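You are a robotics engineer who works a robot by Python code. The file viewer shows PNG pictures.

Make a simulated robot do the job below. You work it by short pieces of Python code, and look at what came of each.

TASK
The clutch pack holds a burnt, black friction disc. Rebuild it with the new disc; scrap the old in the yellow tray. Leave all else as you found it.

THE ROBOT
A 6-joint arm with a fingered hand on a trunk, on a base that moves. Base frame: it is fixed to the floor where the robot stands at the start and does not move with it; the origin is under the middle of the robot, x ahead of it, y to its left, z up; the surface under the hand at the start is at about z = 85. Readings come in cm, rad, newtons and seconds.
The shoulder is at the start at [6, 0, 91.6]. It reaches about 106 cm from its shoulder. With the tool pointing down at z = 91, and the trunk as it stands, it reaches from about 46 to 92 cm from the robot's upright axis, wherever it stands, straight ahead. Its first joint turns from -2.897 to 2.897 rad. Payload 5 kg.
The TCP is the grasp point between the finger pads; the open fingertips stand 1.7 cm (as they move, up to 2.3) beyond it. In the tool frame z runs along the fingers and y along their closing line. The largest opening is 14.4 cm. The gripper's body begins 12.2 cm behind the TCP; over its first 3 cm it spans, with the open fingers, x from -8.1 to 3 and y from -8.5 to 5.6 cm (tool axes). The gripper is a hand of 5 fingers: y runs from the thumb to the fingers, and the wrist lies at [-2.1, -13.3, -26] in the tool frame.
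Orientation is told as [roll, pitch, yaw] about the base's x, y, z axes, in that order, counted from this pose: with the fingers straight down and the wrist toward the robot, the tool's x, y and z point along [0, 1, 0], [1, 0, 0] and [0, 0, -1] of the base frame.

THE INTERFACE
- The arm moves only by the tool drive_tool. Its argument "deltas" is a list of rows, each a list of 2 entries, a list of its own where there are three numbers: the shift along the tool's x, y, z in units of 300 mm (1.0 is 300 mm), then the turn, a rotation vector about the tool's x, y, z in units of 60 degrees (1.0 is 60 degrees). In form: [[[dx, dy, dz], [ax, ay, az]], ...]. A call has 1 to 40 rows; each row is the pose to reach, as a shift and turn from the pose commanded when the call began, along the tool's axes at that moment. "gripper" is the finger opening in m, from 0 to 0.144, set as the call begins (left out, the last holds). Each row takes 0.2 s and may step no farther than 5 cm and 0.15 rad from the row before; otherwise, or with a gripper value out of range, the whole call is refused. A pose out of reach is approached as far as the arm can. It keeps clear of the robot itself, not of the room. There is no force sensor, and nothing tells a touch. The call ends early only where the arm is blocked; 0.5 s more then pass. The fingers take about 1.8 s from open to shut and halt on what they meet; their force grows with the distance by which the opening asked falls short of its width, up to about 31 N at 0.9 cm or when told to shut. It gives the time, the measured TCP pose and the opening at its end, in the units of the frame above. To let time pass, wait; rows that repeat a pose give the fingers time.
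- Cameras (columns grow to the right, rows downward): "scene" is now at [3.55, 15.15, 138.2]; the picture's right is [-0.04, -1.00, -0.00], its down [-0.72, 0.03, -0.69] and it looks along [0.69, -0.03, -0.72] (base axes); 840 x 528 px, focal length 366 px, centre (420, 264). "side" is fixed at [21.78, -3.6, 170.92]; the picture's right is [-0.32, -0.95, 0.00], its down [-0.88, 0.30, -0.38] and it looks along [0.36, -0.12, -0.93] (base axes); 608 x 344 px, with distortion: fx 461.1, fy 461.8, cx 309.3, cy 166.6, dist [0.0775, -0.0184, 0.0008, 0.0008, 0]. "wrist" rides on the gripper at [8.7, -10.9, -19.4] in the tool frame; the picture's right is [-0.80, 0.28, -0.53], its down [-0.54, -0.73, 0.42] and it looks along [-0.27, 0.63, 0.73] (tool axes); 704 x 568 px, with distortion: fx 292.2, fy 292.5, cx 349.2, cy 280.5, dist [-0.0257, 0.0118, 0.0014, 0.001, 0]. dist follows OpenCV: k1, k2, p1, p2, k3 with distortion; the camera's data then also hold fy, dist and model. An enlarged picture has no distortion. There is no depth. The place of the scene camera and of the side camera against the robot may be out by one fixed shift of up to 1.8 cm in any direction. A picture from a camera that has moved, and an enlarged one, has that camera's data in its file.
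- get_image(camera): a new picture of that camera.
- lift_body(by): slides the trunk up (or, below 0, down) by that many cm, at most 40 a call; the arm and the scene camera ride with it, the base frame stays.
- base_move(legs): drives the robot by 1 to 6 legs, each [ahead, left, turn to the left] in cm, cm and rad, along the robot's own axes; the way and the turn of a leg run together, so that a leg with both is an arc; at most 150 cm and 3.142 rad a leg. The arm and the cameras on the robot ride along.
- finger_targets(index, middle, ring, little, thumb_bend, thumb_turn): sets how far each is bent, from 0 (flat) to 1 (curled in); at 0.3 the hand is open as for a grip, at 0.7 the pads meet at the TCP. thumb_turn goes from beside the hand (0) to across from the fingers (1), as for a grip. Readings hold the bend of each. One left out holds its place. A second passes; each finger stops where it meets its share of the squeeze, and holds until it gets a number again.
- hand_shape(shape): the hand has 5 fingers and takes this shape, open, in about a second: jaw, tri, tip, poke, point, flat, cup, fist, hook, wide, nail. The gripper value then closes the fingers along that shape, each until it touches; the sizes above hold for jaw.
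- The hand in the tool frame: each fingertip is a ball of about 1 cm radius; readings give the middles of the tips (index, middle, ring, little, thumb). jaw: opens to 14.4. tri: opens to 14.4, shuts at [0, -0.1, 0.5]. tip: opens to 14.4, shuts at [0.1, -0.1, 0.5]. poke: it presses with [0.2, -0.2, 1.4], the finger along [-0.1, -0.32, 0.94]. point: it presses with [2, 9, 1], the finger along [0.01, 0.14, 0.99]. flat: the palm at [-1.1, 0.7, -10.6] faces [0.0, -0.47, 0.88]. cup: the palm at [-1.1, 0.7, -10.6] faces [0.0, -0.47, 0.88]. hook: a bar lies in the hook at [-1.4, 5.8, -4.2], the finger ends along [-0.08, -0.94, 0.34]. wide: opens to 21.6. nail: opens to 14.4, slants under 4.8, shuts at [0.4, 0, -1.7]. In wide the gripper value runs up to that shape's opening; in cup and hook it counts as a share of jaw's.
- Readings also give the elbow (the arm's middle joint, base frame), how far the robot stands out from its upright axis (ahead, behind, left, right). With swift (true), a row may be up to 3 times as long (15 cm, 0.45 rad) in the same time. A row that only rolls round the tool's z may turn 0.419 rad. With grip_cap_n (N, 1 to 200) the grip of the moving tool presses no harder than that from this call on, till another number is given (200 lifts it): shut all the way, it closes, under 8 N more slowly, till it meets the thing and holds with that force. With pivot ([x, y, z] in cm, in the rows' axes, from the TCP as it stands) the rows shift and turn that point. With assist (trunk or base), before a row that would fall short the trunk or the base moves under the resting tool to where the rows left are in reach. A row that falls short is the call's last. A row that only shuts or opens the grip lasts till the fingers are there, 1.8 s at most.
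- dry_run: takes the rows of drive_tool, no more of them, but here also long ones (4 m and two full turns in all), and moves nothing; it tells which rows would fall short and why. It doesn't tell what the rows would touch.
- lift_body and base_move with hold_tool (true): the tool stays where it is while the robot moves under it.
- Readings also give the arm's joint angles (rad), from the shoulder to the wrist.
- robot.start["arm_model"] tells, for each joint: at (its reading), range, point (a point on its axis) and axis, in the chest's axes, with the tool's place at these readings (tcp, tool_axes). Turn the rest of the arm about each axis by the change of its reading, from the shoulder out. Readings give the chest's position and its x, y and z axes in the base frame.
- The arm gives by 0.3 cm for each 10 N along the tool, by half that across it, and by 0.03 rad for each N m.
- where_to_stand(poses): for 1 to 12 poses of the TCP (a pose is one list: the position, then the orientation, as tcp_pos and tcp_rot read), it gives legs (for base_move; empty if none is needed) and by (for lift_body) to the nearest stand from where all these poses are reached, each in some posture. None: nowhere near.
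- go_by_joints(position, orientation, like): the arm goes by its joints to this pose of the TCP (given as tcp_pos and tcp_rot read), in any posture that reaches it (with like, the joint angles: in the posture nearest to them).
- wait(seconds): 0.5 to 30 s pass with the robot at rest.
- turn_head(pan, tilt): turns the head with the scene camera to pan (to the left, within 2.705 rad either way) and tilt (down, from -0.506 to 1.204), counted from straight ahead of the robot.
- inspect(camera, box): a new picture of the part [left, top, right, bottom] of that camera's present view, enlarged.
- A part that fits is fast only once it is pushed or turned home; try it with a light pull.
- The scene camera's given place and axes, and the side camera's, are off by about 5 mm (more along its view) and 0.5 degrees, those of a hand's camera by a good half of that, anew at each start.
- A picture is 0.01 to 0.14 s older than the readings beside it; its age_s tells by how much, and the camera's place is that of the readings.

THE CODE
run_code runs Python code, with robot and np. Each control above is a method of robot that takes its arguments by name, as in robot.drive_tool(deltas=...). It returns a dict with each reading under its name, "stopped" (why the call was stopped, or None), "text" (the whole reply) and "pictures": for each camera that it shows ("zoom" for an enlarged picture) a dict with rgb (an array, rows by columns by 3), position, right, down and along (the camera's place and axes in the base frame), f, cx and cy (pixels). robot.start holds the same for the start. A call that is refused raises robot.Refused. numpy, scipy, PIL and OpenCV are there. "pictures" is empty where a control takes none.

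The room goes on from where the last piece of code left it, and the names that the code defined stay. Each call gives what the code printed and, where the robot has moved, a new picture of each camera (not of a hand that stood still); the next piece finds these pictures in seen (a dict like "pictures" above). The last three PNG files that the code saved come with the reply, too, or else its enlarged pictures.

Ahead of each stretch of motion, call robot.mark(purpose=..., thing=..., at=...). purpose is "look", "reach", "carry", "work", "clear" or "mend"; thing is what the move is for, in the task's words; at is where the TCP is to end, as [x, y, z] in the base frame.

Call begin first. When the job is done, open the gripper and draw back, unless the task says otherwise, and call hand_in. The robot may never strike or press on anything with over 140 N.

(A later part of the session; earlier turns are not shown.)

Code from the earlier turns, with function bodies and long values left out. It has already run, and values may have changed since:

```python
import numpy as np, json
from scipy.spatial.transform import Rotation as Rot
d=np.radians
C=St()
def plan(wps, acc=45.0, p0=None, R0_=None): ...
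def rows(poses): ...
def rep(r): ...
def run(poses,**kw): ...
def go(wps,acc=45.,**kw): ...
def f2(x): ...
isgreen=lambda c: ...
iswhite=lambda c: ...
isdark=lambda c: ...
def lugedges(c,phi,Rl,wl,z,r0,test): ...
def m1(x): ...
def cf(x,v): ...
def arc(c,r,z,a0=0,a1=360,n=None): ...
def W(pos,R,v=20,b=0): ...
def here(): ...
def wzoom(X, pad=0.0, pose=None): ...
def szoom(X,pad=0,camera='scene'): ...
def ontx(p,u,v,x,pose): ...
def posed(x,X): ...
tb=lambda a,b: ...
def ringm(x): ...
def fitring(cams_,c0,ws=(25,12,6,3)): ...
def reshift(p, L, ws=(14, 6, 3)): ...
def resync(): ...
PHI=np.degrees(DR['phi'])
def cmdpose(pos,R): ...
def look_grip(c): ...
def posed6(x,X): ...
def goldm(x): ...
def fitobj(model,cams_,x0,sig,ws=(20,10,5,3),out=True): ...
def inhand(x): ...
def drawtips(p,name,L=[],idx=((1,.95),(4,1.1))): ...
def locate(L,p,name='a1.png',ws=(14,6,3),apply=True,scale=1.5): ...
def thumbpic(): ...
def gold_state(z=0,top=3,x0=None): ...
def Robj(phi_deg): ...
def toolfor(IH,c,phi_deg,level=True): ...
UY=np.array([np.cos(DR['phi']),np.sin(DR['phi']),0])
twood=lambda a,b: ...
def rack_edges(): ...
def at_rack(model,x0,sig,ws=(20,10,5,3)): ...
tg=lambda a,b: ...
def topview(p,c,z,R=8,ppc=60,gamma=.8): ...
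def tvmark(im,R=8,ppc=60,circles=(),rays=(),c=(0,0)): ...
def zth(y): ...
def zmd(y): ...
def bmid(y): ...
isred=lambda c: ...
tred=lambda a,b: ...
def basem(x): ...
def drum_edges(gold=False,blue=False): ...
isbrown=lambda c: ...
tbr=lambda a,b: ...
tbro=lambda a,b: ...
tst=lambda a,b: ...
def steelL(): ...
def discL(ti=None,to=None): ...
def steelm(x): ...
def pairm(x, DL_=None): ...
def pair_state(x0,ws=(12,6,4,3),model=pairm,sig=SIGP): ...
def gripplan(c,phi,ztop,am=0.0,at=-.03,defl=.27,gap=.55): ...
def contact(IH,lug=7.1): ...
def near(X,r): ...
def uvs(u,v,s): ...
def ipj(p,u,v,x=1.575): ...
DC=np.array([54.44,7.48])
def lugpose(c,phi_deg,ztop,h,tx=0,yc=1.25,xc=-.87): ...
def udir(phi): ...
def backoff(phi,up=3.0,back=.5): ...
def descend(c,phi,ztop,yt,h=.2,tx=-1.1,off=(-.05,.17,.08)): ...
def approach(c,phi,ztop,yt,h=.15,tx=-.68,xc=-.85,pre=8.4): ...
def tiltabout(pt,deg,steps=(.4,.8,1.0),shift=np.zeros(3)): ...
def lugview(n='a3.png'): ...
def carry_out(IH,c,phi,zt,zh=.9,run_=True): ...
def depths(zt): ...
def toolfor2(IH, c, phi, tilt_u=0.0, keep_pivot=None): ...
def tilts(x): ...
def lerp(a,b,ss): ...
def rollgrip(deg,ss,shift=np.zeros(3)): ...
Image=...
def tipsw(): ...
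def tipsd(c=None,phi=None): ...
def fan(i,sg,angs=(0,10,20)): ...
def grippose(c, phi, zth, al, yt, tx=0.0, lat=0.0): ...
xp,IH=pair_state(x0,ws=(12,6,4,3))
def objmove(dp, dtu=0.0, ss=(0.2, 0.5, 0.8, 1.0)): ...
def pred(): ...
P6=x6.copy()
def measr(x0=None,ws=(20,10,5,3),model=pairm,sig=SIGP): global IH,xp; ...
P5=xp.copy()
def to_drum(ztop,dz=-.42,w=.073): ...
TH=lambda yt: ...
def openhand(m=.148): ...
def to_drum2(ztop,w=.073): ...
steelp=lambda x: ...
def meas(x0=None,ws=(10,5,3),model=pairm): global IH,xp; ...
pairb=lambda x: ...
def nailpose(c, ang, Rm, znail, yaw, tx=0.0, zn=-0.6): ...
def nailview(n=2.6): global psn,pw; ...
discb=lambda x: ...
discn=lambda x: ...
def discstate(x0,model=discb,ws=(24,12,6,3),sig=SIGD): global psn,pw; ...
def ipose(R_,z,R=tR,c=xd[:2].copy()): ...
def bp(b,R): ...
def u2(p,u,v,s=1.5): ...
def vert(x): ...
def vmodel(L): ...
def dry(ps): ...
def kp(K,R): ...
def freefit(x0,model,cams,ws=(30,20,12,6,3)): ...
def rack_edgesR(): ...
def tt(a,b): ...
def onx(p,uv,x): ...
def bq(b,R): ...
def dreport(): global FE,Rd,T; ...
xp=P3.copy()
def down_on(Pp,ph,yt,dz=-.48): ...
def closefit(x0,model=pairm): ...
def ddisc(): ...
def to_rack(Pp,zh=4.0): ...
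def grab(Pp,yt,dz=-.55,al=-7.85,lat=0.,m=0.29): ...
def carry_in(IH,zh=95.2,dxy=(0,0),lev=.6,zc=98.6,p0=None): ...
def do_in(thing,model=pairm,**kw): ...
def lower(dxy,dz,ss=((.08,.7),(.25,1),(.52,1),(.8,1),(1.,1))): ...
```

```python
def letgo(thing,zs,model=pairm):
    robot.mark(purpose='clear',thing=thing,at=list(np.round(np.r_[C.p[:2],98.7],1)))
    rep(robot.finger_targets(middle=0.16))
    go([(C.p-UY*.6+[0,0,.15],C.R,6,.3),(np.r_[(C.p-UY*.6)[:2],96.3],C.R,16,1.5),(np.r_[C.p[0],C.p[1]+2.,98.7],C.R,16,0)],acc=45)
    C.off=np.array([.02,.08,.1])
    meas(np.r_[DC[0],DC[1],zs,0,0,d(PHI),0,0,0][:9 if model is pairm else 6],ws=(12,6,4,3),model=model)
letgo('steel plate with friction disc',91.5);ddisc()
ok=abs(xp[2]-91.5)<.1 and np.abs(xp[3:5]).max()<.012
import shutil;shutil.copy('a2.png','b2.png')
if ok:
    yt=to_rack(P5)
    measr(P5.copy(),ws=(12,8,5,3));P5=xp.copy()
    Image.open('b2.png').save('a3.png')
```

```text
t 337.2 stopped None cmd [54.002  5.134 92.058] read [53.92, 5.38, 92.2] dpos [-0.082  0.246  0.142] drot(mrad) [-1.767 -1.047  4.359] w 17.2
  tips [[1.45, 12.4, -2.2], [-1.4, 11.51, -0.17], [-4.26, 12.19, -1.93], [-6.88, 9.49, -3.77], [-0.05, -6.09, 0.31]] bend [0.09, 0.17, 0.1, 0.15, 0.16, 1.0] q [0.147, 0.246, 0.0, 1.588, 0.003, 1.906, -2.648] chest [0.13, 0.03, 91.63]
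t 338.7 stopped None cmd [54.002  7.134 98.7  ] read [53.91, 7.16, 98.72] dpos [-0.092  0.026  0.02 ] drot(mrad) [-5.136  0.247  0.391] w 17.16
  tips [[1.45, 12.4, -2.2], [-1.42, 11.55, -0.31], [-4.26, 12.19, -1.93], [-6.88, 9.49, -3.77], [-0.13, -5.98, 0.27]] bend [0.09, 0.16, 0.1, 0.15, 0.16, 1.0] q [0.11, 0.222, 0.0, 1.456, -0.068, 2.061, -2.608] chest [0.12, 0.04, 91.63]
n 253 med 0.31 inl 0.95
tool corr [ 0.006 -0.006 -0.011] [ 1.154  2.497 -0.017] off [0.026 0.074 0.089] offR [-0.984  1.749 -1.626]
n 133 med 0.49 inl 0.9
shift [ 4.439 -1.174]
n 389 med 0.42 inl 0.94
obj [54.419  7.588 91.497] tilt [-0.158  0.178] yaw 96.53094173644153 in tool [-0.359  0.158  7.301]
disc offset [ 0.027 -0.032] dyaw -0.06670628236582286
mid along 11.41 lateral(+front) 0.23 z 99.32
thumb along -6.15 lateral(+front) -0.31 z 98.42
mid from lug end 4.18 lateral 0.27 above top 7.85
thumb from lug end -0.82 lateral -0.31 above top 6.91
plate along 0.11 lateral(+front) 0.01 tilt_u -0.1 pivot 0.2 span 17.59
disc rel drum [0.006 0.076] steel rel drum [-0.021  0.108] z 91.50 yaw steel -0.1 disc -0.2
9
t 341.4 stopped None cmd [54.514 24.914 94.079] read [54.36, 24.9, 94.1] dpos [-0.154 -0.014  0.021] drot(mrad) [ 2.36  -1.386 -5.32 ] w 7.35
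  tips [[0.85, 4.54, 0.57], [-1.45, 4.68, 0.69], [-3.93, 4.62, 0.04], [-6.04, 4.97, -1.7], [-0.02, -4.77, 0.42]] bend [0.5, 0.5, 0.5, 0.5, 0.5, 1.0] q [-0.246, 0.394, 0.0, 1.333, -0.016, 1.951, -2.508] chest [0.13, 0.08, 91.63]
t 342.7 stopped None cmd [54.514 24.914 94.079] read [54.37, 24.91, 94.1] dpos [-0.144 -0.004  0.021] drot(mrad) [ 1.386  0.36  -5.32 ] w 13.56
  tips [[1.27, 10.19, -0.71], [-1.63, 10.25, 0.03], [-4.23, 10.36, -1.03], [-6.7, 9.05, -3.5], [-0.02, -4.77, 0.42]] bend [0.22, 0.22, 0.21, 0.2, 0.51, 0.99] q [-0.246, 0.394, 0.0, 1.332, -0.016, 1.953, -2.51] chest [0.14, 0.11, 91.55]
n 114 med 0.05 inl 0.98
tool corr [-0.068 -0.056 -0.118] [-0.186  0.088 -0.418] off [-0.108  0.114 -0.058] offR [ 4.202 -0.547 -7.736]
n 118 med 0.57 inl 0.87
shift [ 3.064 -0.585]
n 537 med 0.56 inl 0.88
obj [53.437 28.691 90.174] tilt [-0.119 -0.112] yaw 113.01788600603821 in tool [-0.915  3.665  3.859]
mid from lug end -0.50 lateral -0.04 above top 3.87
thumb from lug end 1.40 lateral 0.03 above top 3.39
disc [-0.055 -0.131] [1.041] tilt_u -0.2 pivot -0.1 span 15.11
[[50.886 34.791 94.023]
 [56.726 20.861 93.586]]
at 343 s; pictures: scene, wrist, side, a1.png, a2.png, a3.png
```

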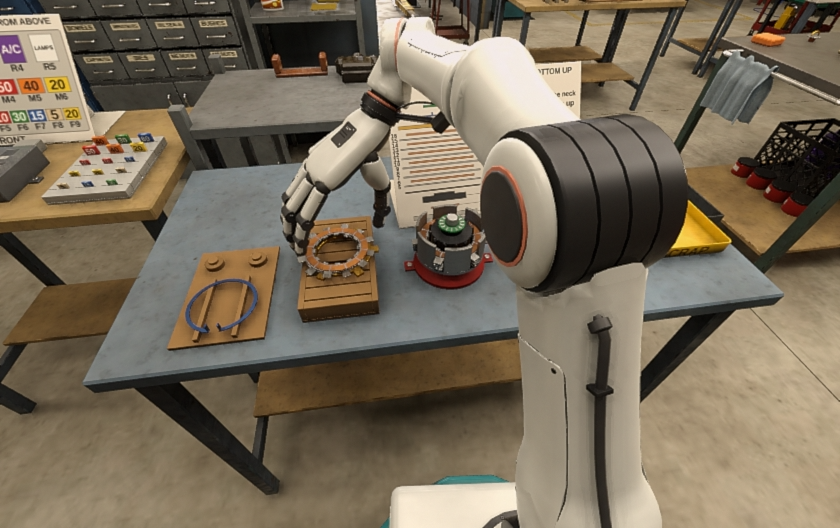

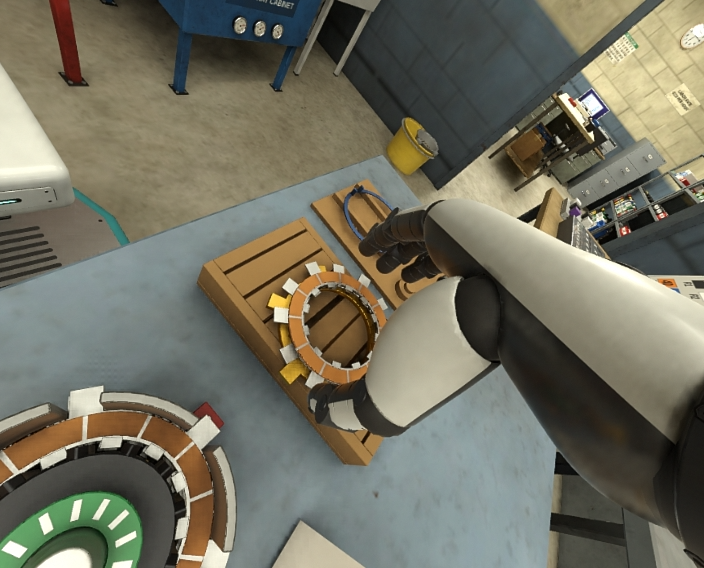

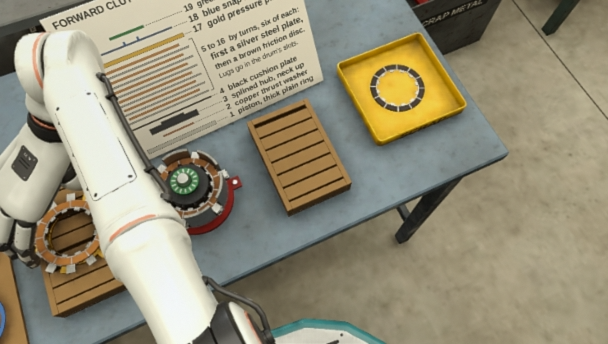

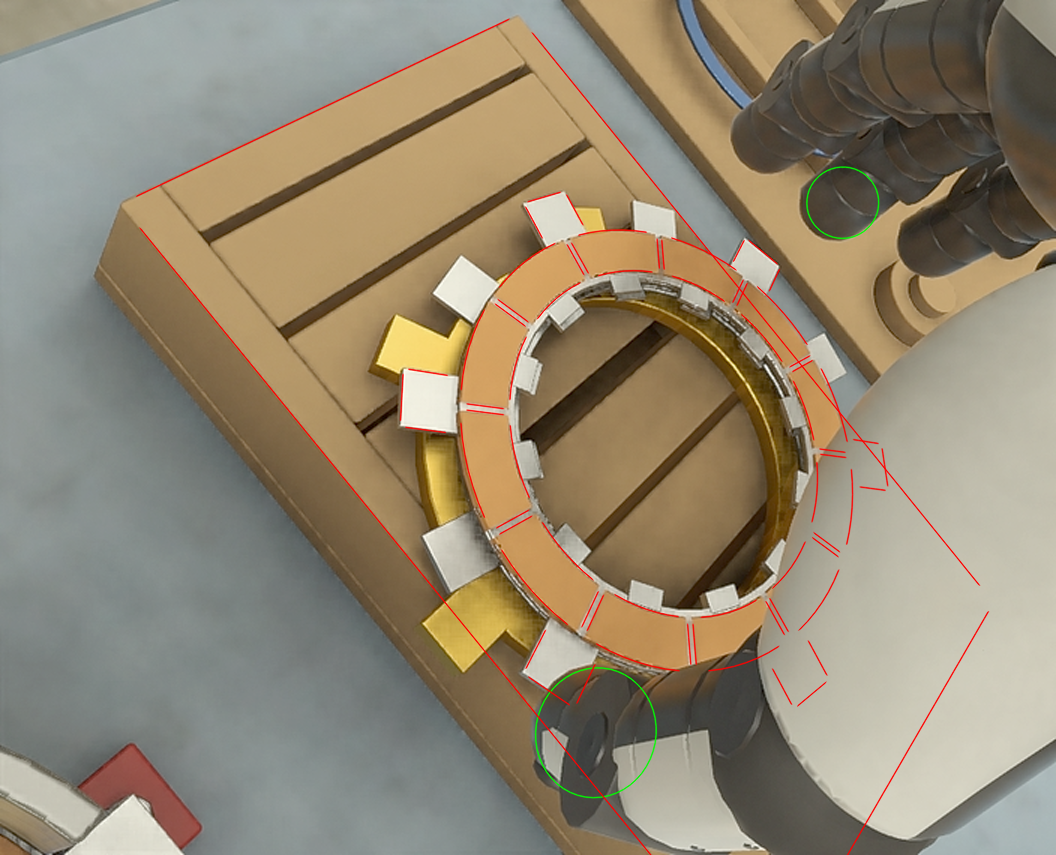

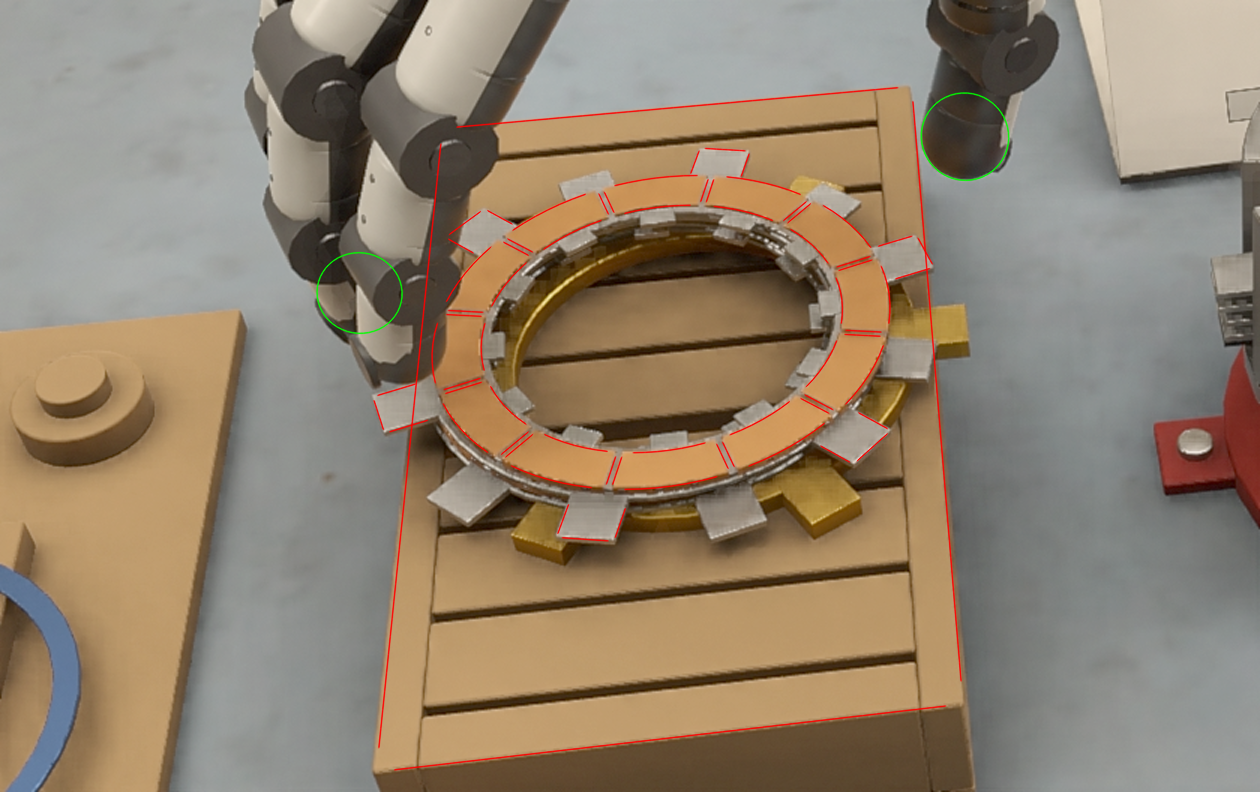

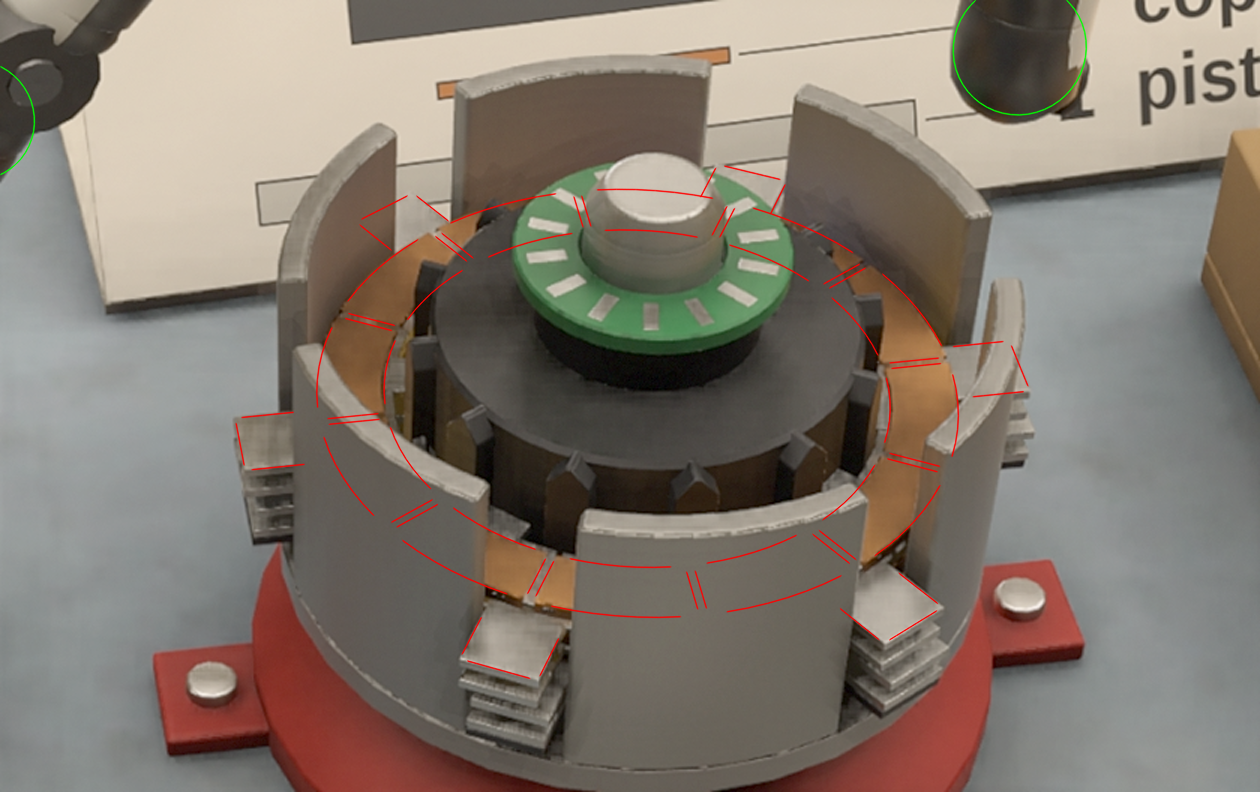

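```python
P5[2]=90.17;C.off=np.array([-.07,.13,-.02])
grab(P5,yt,dz=-.46,al=-7.9)
robot.mark(purpose='carry',thing='steel plate with friction disc',at=list(np.round(C.p+[0,0,1.3],1)))
x0=P5.copy();x0[:3]-=udir(113)*.8
measr(x0,ws=(24,12,5,3))
q=[IH[1].T@(np.array(C.last['fingertips'][i])-IH[0]) for i in(1,4)]
if all(v[2]<-.18 and abs(v[1])<.35 for v in q):
    run([(C.p+np.array([0,0,1.3])*s,C.R) for s in(.04,.16,.36,.62,.86,1.)])
    measr(pred(),ws=(20,10,5,3))
```

```text
t 344.4 stopped None cmd [54.282 25.462 90.21 ] read [54.08, 25.53, 90.3] dpos [-0.202  0.068  0.09 ] drot(mrad) [2.727 2.084 2.005] w 16.04
  tips [[1.44, 12.52, -2.15], [-1.64, 12.1, -0.46], [-4.3, 12.19, -1.86], [-6.81, 9.41, -3.66], [0.0, -4.84, 0.33]] bend [0.08, 0.14, 0.1, 0.15, 0.34, 1.0] q [-0.258, 0.412, 0.0, 1.4, 0.033, 1.852, -2.505] chest [0.14, 0.11, 91.55]
t 345.4 stopped None cmd [54.282 25.462 90.21 ] read [54.2, 25.66, 90.39] dpos [-0.082  0.198  0.18 ] drot(mrad) [6.702 3.182 1.005] w 16.9
  tips [[1.44, 12.52, -2.15], [-1.59, 10.06, 0.41], [-4.3, 12.19, -1.86], [-6.81, 9.41, -3.66], [-0.06, -5.72, 0.45]] bend [0.08, 0.23, 0.1, 0.15, 0.32, 1.0] q [-0.257, 0.412, 0.0, 1.4, 0.038, 1.855, -2.51] chest [0.14, 0.11, 91.55]
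n 114 med 0.06 inl 1.0
tool corr [0.047 0.105 0.08 ] [ 0.562  1.016 -0.466] off [-0.023  0.235  0.06 ] offR [10.267  3.187 -1.457]
n 97 med 0.56 inl 0.92
shift [ 3.733 -0.634]
n 436 med 0.52 inl 0.92
obj [53.853 28.115 90.186] tilt [-0.013 -0.118] yaw 113.64942372606545 in tool [-0.833  2.306  0.101]
mid from lug end 0.69 lateral 0.02 above top -0.25
thumb from lug end 0.96 lateral -0.03 above top -0.41
disc [-0.056 -0.136] [1.005] tilt_u -0.1 pivot -0.1 span 15.85
[[50.708 35.245 89.932]
 [57.115 20.745 89.78 ]]
t 347.0 stopped None cmd [54.282 25.462 91.51 ] read [54.21, 25.57, 91.69] dpos [-0.072  0.108  0.18 ] drot(mrad) [1.479 0.229 2.007] w 17.09
  tips [[1.44, 12.52, -2.15], [-1.6, 9.83, 0.49], [-4.3, 12.19, -1.86], [-6.81, 9.41, -3.66], [0.07, -5.94, 0.26]] bend [0.08, 0.24, 0.1, 0.15, 0.12, 1.0] q [-0.258, 0.407, 0.0, 1.375, 0.016, 1.888, -2.505] chest [0.15, 0.11, 91.54]
n 121 med 0.09 inl 0.97
tool corr [ 0.044 -0.076 -0.015] [ 0.258  0.575 -1.207] off [0.021 0.159 0.045] offR [ 4.736 -0.203 -1.2  ]
n 105 med 0.54 inl 0.88
shift [ 3.057 -0.426]
n 442 med 0.55 inl 0.87
obj [53.997 27.783 91.43 ] tilt [-0.566 -1.64 ] yaw 113.48399381891986 in tool [-0.795  2.034  0.126]
mid from lug end 0.74 lateral 0.01 above top -0.20
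thumb from lug end 0.92 lateral 0.04 above top -0.30
disc [-0.051 -0.131] [1.054] tilt_u -1.2 pivot -1.3 span 15.86
[[50.873 34.971 91.071]
 [57.157 20.411 91.291]]
at 347 s; pictures: scene, wrist, side, a1.png, a2.png
```

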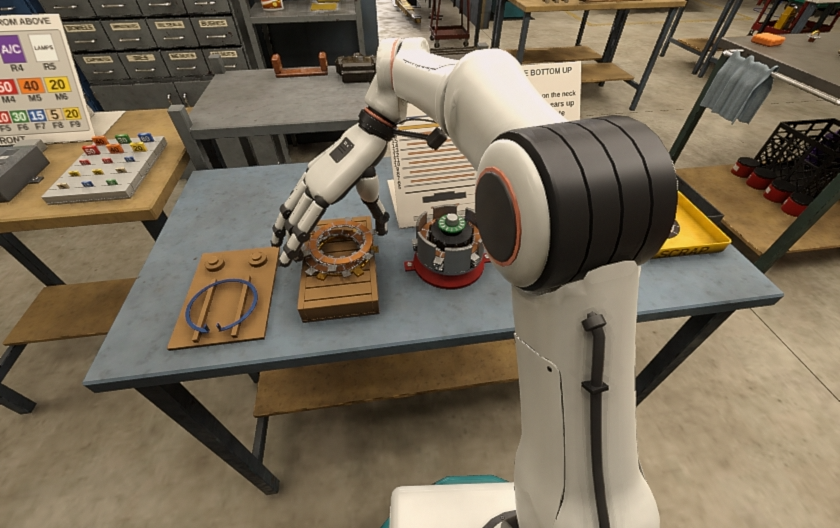

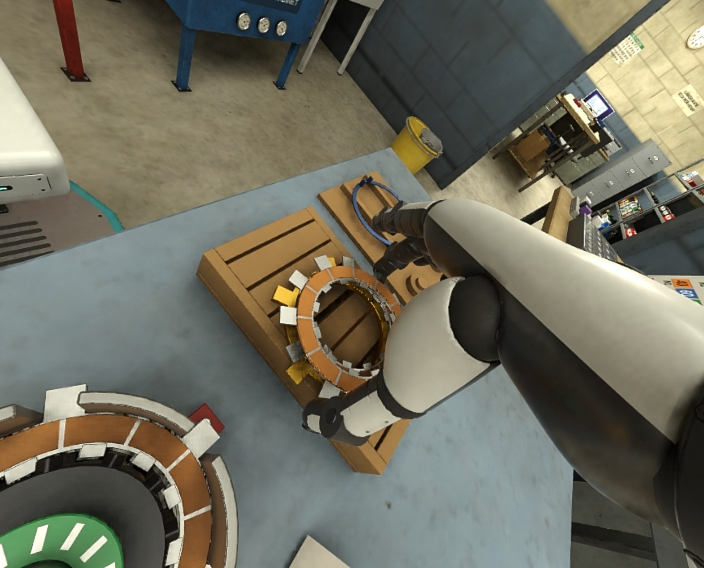

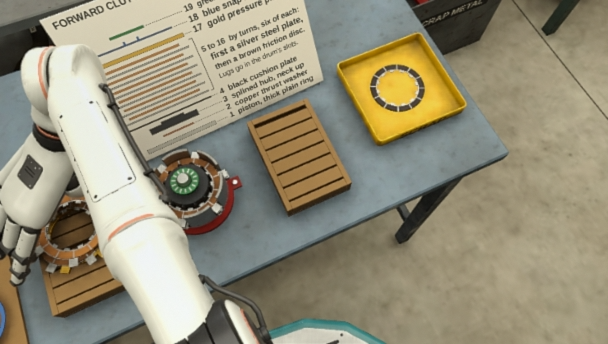

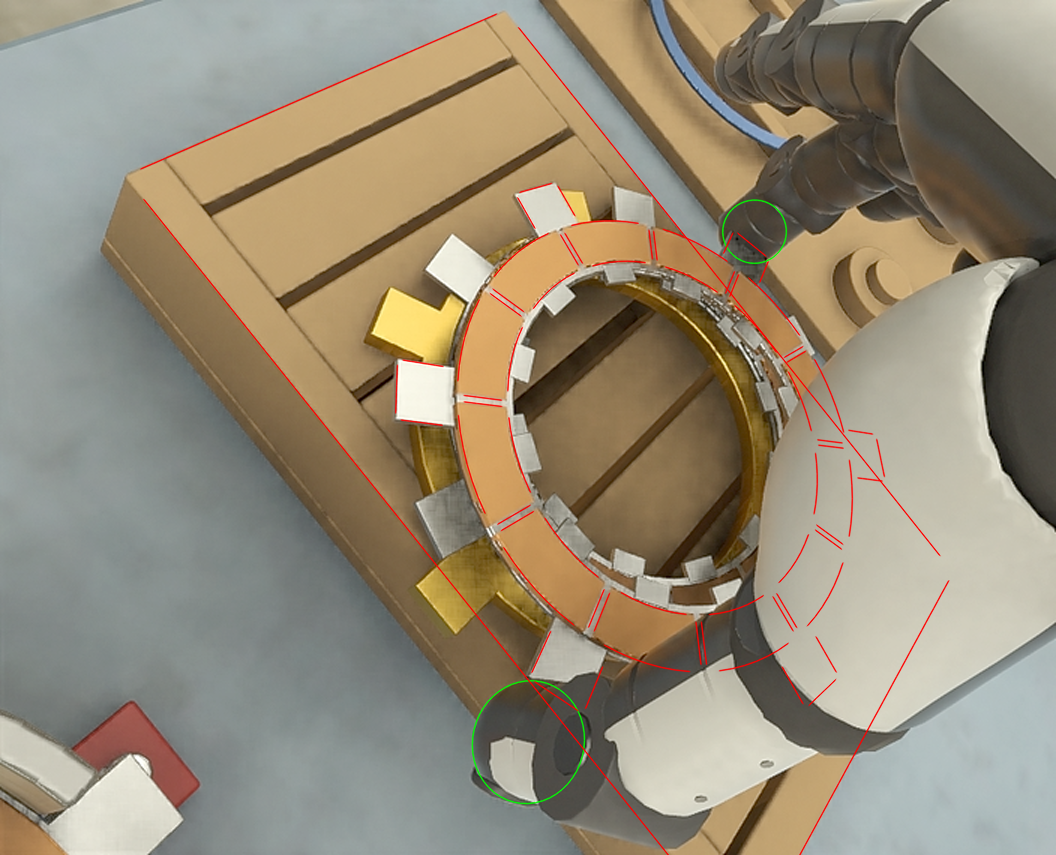

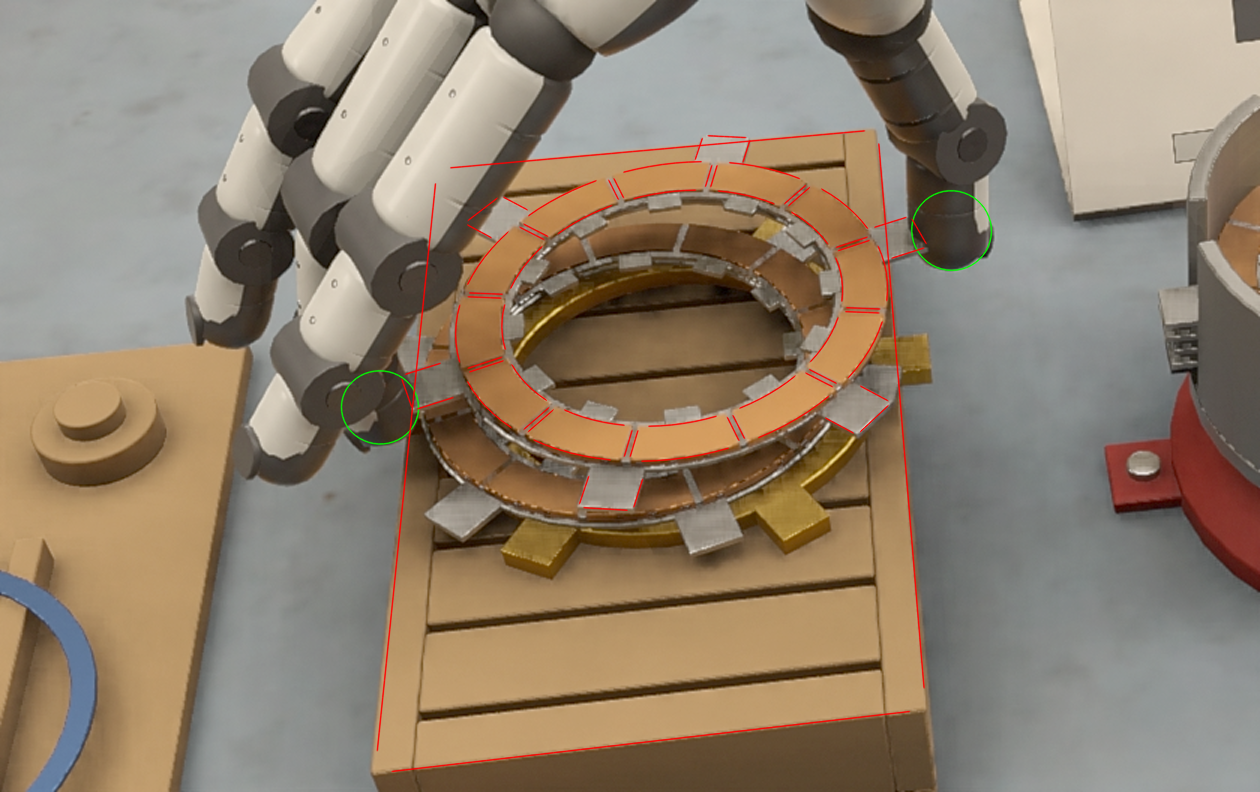

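```python
do_in('steel plate with friction disc',dxy=(.04,-.04));ddisc()
```

```text
15 every row is in reach
fingerti
t 350.9 stopped None cmd [54.149  5.11  95.319] read [54.12, 5.21, 95.34] dpos [-0.029  0.1    0.021] drot(mrad) [-2.423  0.792  1.021] w 17.09
  tips [[1.41, 12.37, -2.1], [-1.6, 9.83, 0.49], [-4.3, 12.19, -1.86], [-6.81, 9.41, -3.66], [0.07, -5.94, 0.26]] bend [0.08, 0.24, 0.1, 0.15, 0.12, 1.0] q [0.145, 0.257, 0.0, 1.497, -0.066, 2.028, -2.641] chest [0.16, 0.02, 91.63]
n 209 med 0.28 inl 0.92
tool corr [-0.06  -0.079  0.08 ] [1.45  3.525 0.023] off [-0.06   0.091  0.05 ] offR [ 2.026  3.319 -0.958]
n 53 med 0.36 inl 0.92
shift [ 3.269 -0.871]
n 508 med 0.36 inl 0.92
obj [54.433  7.45  95.15 ] tilt [ 0.077 -0.439] yaw 96.64120482320018 in tool [-0.827  2.116  0.257]
disc offset [-0.096 -0.116] dyaw 1.1825933261441137
mid along 7.73 lateral(+front) 0.03 z 95.08
thumb along -8.13 lateral(+front) 0.08 z 94.97
mid from lug end 0.66 lateral 0.02 above top -0.07
thumb from lug end 1.00 lateral 0.07 above top -0.17
plate along -0.03 lateral(+front) 0.01 tilt_u 0.0 pivot -0.4 span 15.86
disc rel drum [-0.103 -0.146] steel rel drum [-0.007 -0.03 ] z 95.15 yaw steel -0.0 disc 1.2
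at 351 s; pictures: scene, wrist, side, a1.png, a2.png
```

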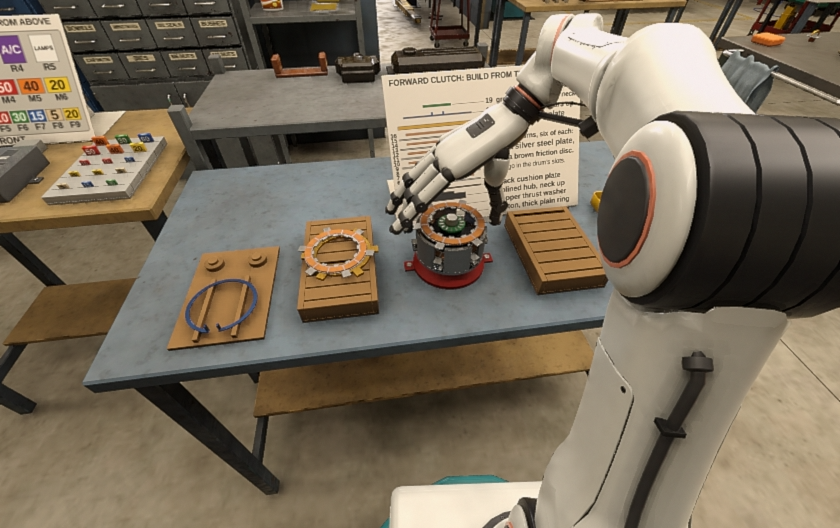

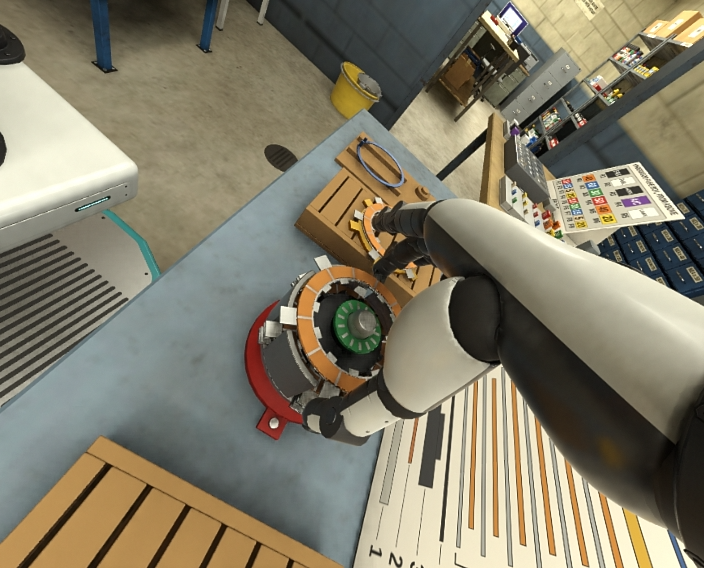

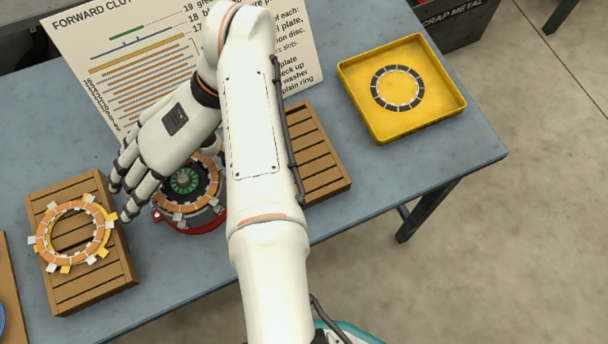

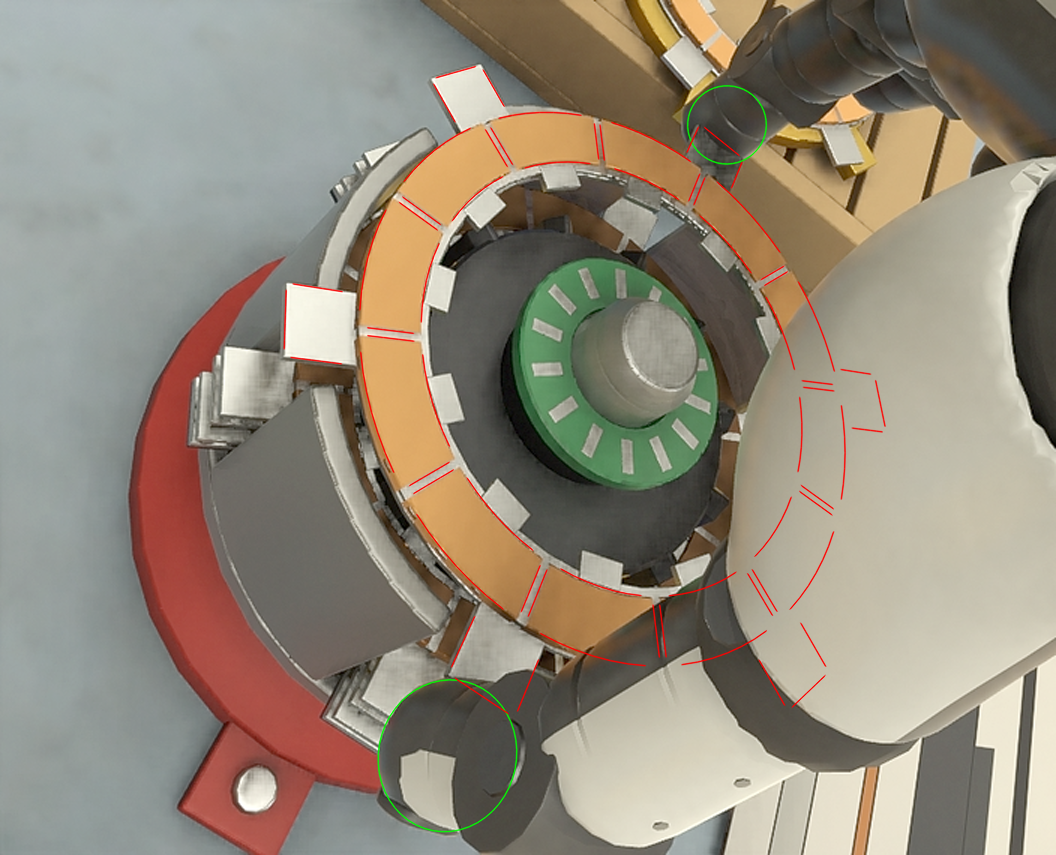

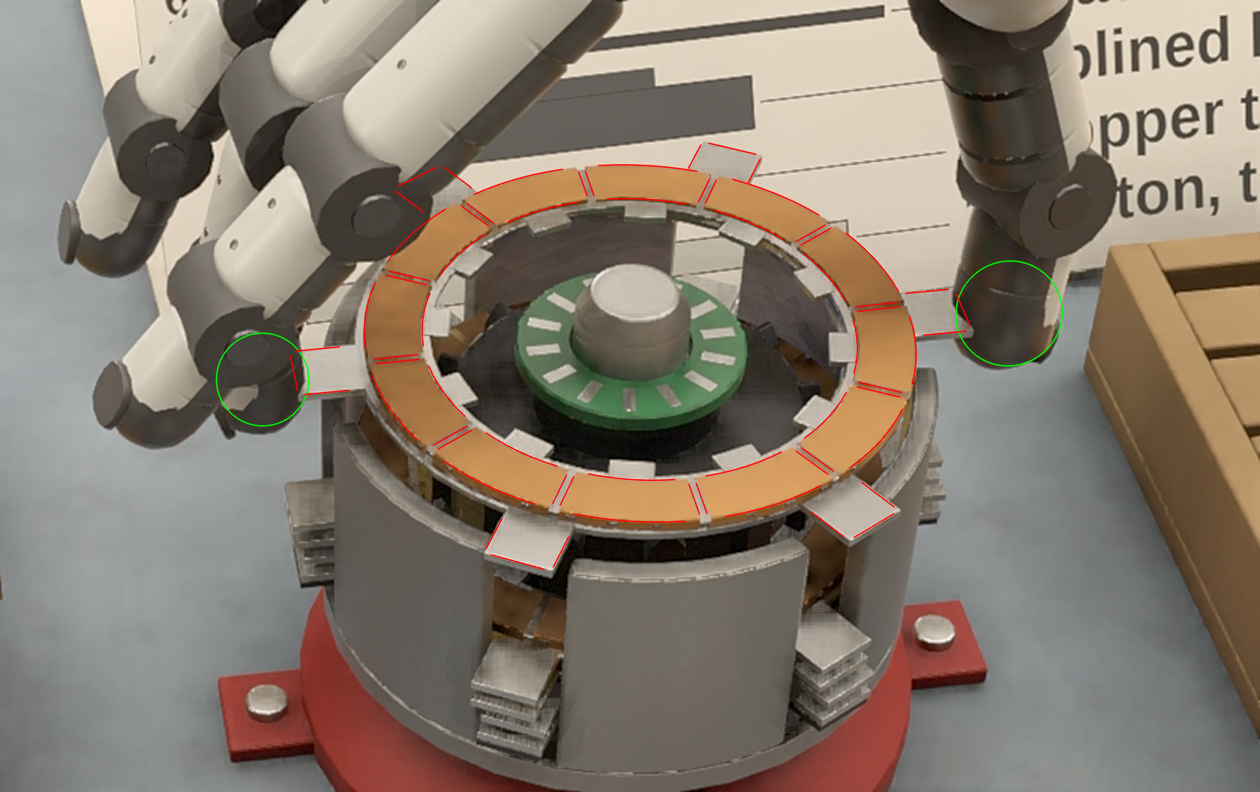

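```python
robot.mark(purpose='carry',thing='steel plate with friction disc',at=list(np.round(C.p-[0,0,2.8],1)))
lower([.10,.09],1.3)
meas(pred(),ws=(14,8,5,3));ddisc()
e=-(xp[:2]-DC[:2])-xp[6:8]*.42
if abs(xp[2]-93.85)<.2 and np.abs(e).max()<.15:
    print('corr',e);lower(e,xp[2]-92.42,ss=((.03,1),(.16,1),(.35,1),(.6,1),(.85,1),(1.,1)))
    meas(pred(),ws=(14,8,5,3));ddisc()
```

```text
t 352.2 stopped None cmd [54.249  5.2   94.019] read [54.12, 5.21, 94.15] dpos [-0.129  0.01   0.131] drot(mrad) [-2.423  0.792  1.021] w 17.1
  tips [[1.41, 12.37, -2.1], [-1.45, 9.78, 0.58], [-4.3, 12.19, -1.86], [-6.81, 9.41, -3.66], [-0.02, -5.96, 0.33]] bend [0.08, 0.24, 0.1, 0.15, 0.11, 1.0] q [0.143, 0.264, 0.0, 1.518, -0.047, 1.993, -2.637] chest [0.16, 0.02, 91.63]
n 182 med 0.32 inl 0.92
tool corr [ 0.028  0.028 -0.072] [ 0.53   4.749 -0.025] off [-0.032  0.119 -0.022] offR [ 1.105  4.543 -1.006]
n 60 med 0.35 inl 0.93
shift [ 3.703 -1.317]
n 473 med 0.46 inl 0.89
obj [54.527  7.524 93.827] tilt [ 0.086 -1.765] yaw 96.6050484816451 in tool [-0.783  2.082  0.206]
disc offset [-0.098 -0.127] dyaw 1.245002559028862
mid along 7.77 lateral(+front) 0.03 z 93.61
thumb along -8.04 lateral(+front) -0.15 z 93.53
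mid from lug end 0.63 lateral 0.14 above top -0.19
thumb from lug end 0.97 lateral -0.06 above top -0.31
plate along 0.03 lateral(+front) -0.09 tilt_u -0.1 pivot -1.8 span 15.81
disc rel drum [-0.011 -0.083] steel rel drum [0.087 0.044] z 93.83 yaw steel -0.1 disc 1.2
corr [-0.046  0.009]
t 353.7 stopped None cmd [54.203  5.209 92.613] read [54.05, 5.45, 92.77] dpos [-0.153  0.241  0.157] drot(mrad) [-2.423  0.792  1.021] w 17.09
  tips [[1.41, 12.37, -2.1], [-1.53, 9.64, 0.44], [-4.3, 12.19, -1.86], [-6.81, 9.41, -3.66], [-0.02, -5.96, 0.33]] bend [0.08, 0.24, 0.1, 0.15, 0.11, 1.0] q [0.141, 0.269, 0.0, 1.543, -0.028, 1.955, -2.634] chest [0.15, 0.01, 91.64]
n 163 med 0.29 inl 0.88
tool corr [0.071 0.057 0.105] [0.668 5.569 0.028] off [0.039 0.176 0.083] offR [ 1.243  5.363 -0.953]
n 52 med 0.42 inl 0.96
shift [ 3.897 -1.446]
n 364 med 0.41 inl 0.91
obj [54.519  7.571 92.523] tilt [ 0.07  -1.739] yaw 96.63153510698216 in tool [-0.747  2.07   0.207]
disc offset [-0.133 -0.148] dyaw 1.239064383065281
mid along 7.70 lateral(+front) -0.09 z 92.45
thumb along -7.98 lateral(+front) -0.18 z 92.23
mid from lug end 0.51 lateral 0.00 above top -0.06
thumb from lug end 0.96 lateral -0.09 above top -0.31
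plate along 0.08 lateral(+front) -0.09 tilt_u -0.1 pivot -1.7 span 15.67
disc rel drum [-0.054 -0.057] steel rel drum [0.079 0.091] z 92.52 yaw steel -0.0 disc 1.2
at 354 s; pictures: scene, wrist, side, a1.png, a2.png
```

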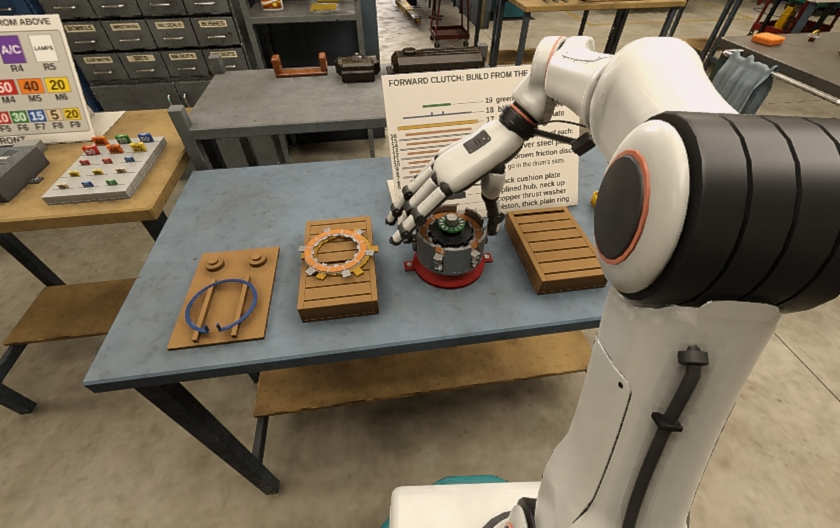

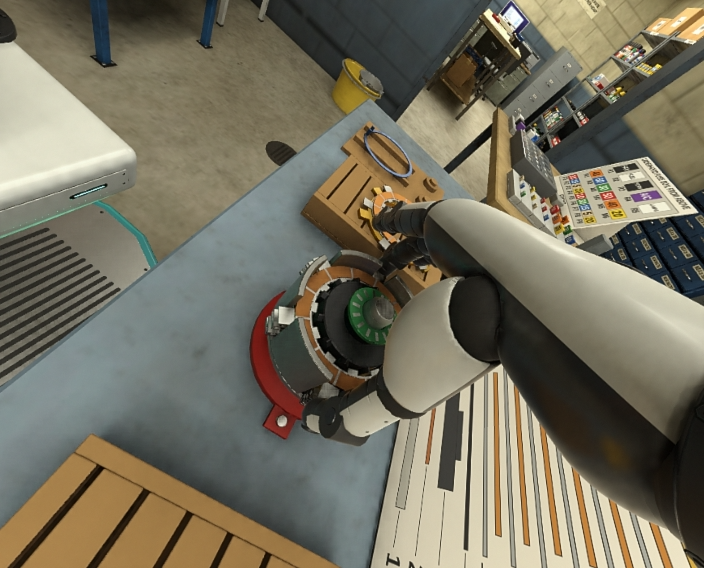

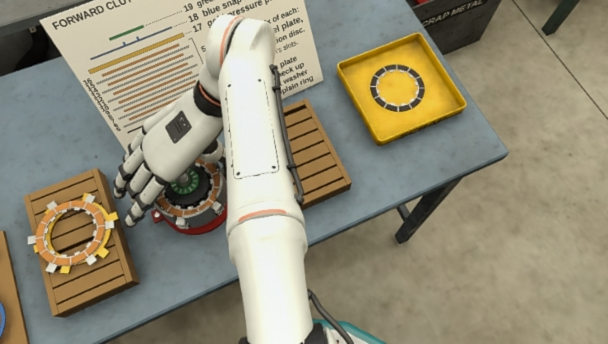

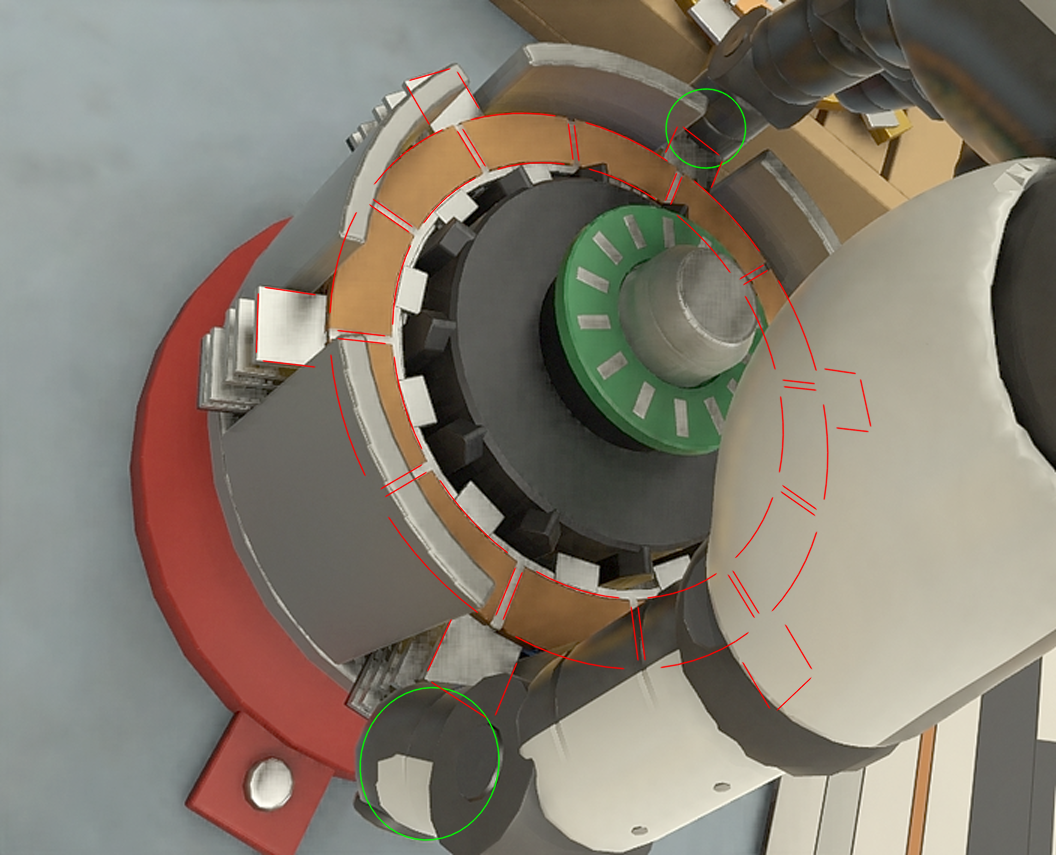

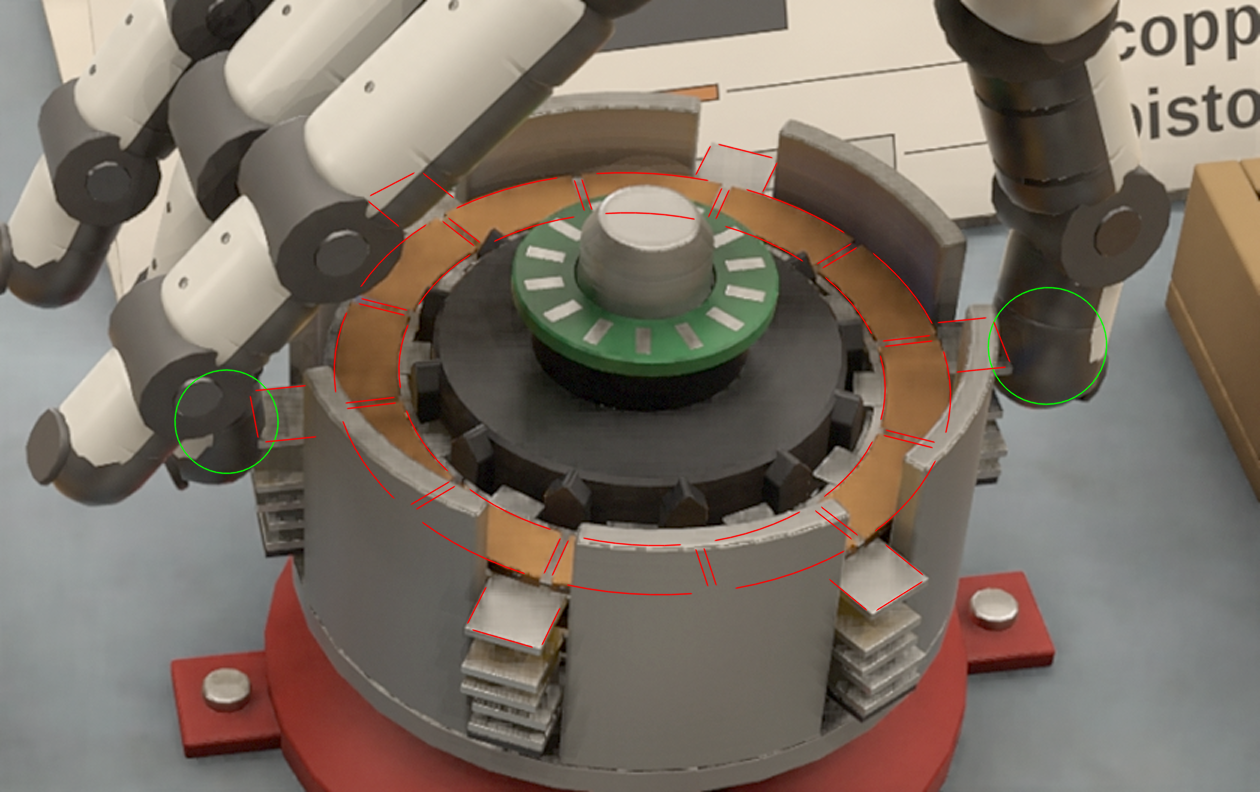

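```python
letgo('steel plate with friction disc',92.0);ddisc()
ok=abs(xp[2]-92.0)<.1 and np.abs(xp[3:5]).max()<.012
shutil.copy('a2.png','b2.png')
if ok:
    yt=to_rack(P6)
    measr(P6.copy(),ws=(12,8,5,3));P6=xp.copy()
    Image.open('b2.png').save('a3.png')
```

```text
t 354.5 stopped None cmd [54.203  5.209 92.613] read [54.12, 5.3, 92.52] dpos [-0.083  0.091 -0.093] drot(mrad) [0.287 2.422 1.043] w 17.23
  tips [[1.41, 12.37, -2.1], [-1.5, 11.5, -0.11], [-4.3, 12.19, -1.86], [-6.81, 9.41, -3.66], [-0.04, -6.1, 0.32]] bend [0.08, 0.16, 0.1, 0.15, 0.15, 1.0] q [0.141, 0.269, 0.0, 1.546, -0.024, 1.951, -2.634] chest [0.15, 0.01, 91.64]
t 355.9 stopped None cmd [54.203  7.209 98.7  ] read [54.15, 7.39, 98.9] dpos [-0.053  0.181  0.2  ] drot(mrad) [-4.81   2.308  1.056] w 17.13
  tips [[1.41, 12.37, -2.1], [-1.5, 11.64, -0.34], [-4.3, 12.19, -1.86], [-6.81, 9.41, -3.66], [0.02, -6.0, 0.25]] bend [0.08, 0.16, 0.1, 0.15, 0.17, 1.0] q [0.105, 0.248, 0.0, 1.421, -0.091, 2.096, -2.597] chest [0.15, 0.03, 91.63]
n 259 med 0.3 inl 0.94
tool corr [0.056 0.056 0.094] [ 0.717  1.809 -0.009] off [0.076 0.136 0.194] offR [-1.092  3.121 -0.95 ]
n 125 med 0.47 inl 0.89
shift [ 3.762 -1.156]
n 402 med 0.36 inl 0.95
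obj [54.438  7.589 91.988] tilt [-0.032  0.191] yaw 96.64144802250568 in tool [-0.305  0.066  6.904]
disc offset [-0.108 -0.141] dyaw 1.2233341240044557
mid along 11.61 lateral(+front) -0.14 z 99.44
thumb along -6.08 lateral(+front) -0.41 z 98.53
mid from lug end 4.40 lateral -0.10 above top 7.46
thumb from lug end -0.91 lateral -0.38 above top 6.54
plate along 0.11 lateral(+front) -0.01 tilt_u -0.0 pivot 0.2 span 17.72
disc rel drum [-0.111 -0.032] steel rel drum [-0.002  0.109] z 91.99 yaw steel -0.0 disc 1.2
9
t 358.2 stopped None cmd [52.612 24.969 93.618] read [52.38, 25.13, 93.75] dpos [-0.232  0.161  0.132] drot(mrad) [-3.998 -0.941 -2.339] w 7.29
  tips [[0.77, 4.57, 0.52], [-1.5, 4.72, 0.5], [-3.9, 4.78, -0.04], [-6.05, 5.06, -1.78], [0.06, -4.84, 0.49]] bend [0.5, 0.5, 0.5, 0.5, 0.5, 1.0] q [-0.239, 0.147, 0.0, 1.667, 0.244, 1.454, -1.937] chest [0.14, 0.07, 91.64]
t 359.5 stopped None cmd [52.612 24.969 93.618] read [52.5, 25.11, 93.67] dpos [-0.112  0.141  0.052] drot(mrad) [-3.997 -0.945 -0.339] w 13.51
  tips [[1.24, 10.14, -0.69], [-1.66, 10.27, 0.0], [-4.29, 10.24, -0.95], [-6.69, 9.17, -3.5], [0.06, -4.84, 0.49]] bend [0.22, 0.22, 0.2, 0.19, 0.52, 0.99] q [-0.239, 0.147, 0.0, 1.67, 0.248, 1.452, -1.941] chest [0.14, 0.07, 91.64]
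n 124 med 0.13 inl 0.99
tool corr [-0.031  0.039 -0.061] [ 0.147 -2.744 -0.878] off [-0.071  0.209 -0.001] offR [-0.849 -4.683 -3.222]
n 139 med 0.46 inl 0.86
shift [ 1.427 -0.656]
n 531 med 0.51 inl 0.89
obj [53.547 28.778 89.705] tilt [-0.203  0.112] yaw 83.06851084624562 in tool [-0.942  3.621  3.909]
mid from lug end -0.42 lateral 0.02 above top 3.92
thumb from lug end 1.43 lateral 0.11 above top 3.40
disc [-0.014  0.003] [0.06] tilt_u -0.2 pivot 0.1 span 15.22
[[54.341 35.424 93.605]
 [52.417 20.338 93.135]]
at 359 s; pictures: scene, wrist, side, a1.png, a2.png, a3.png
```

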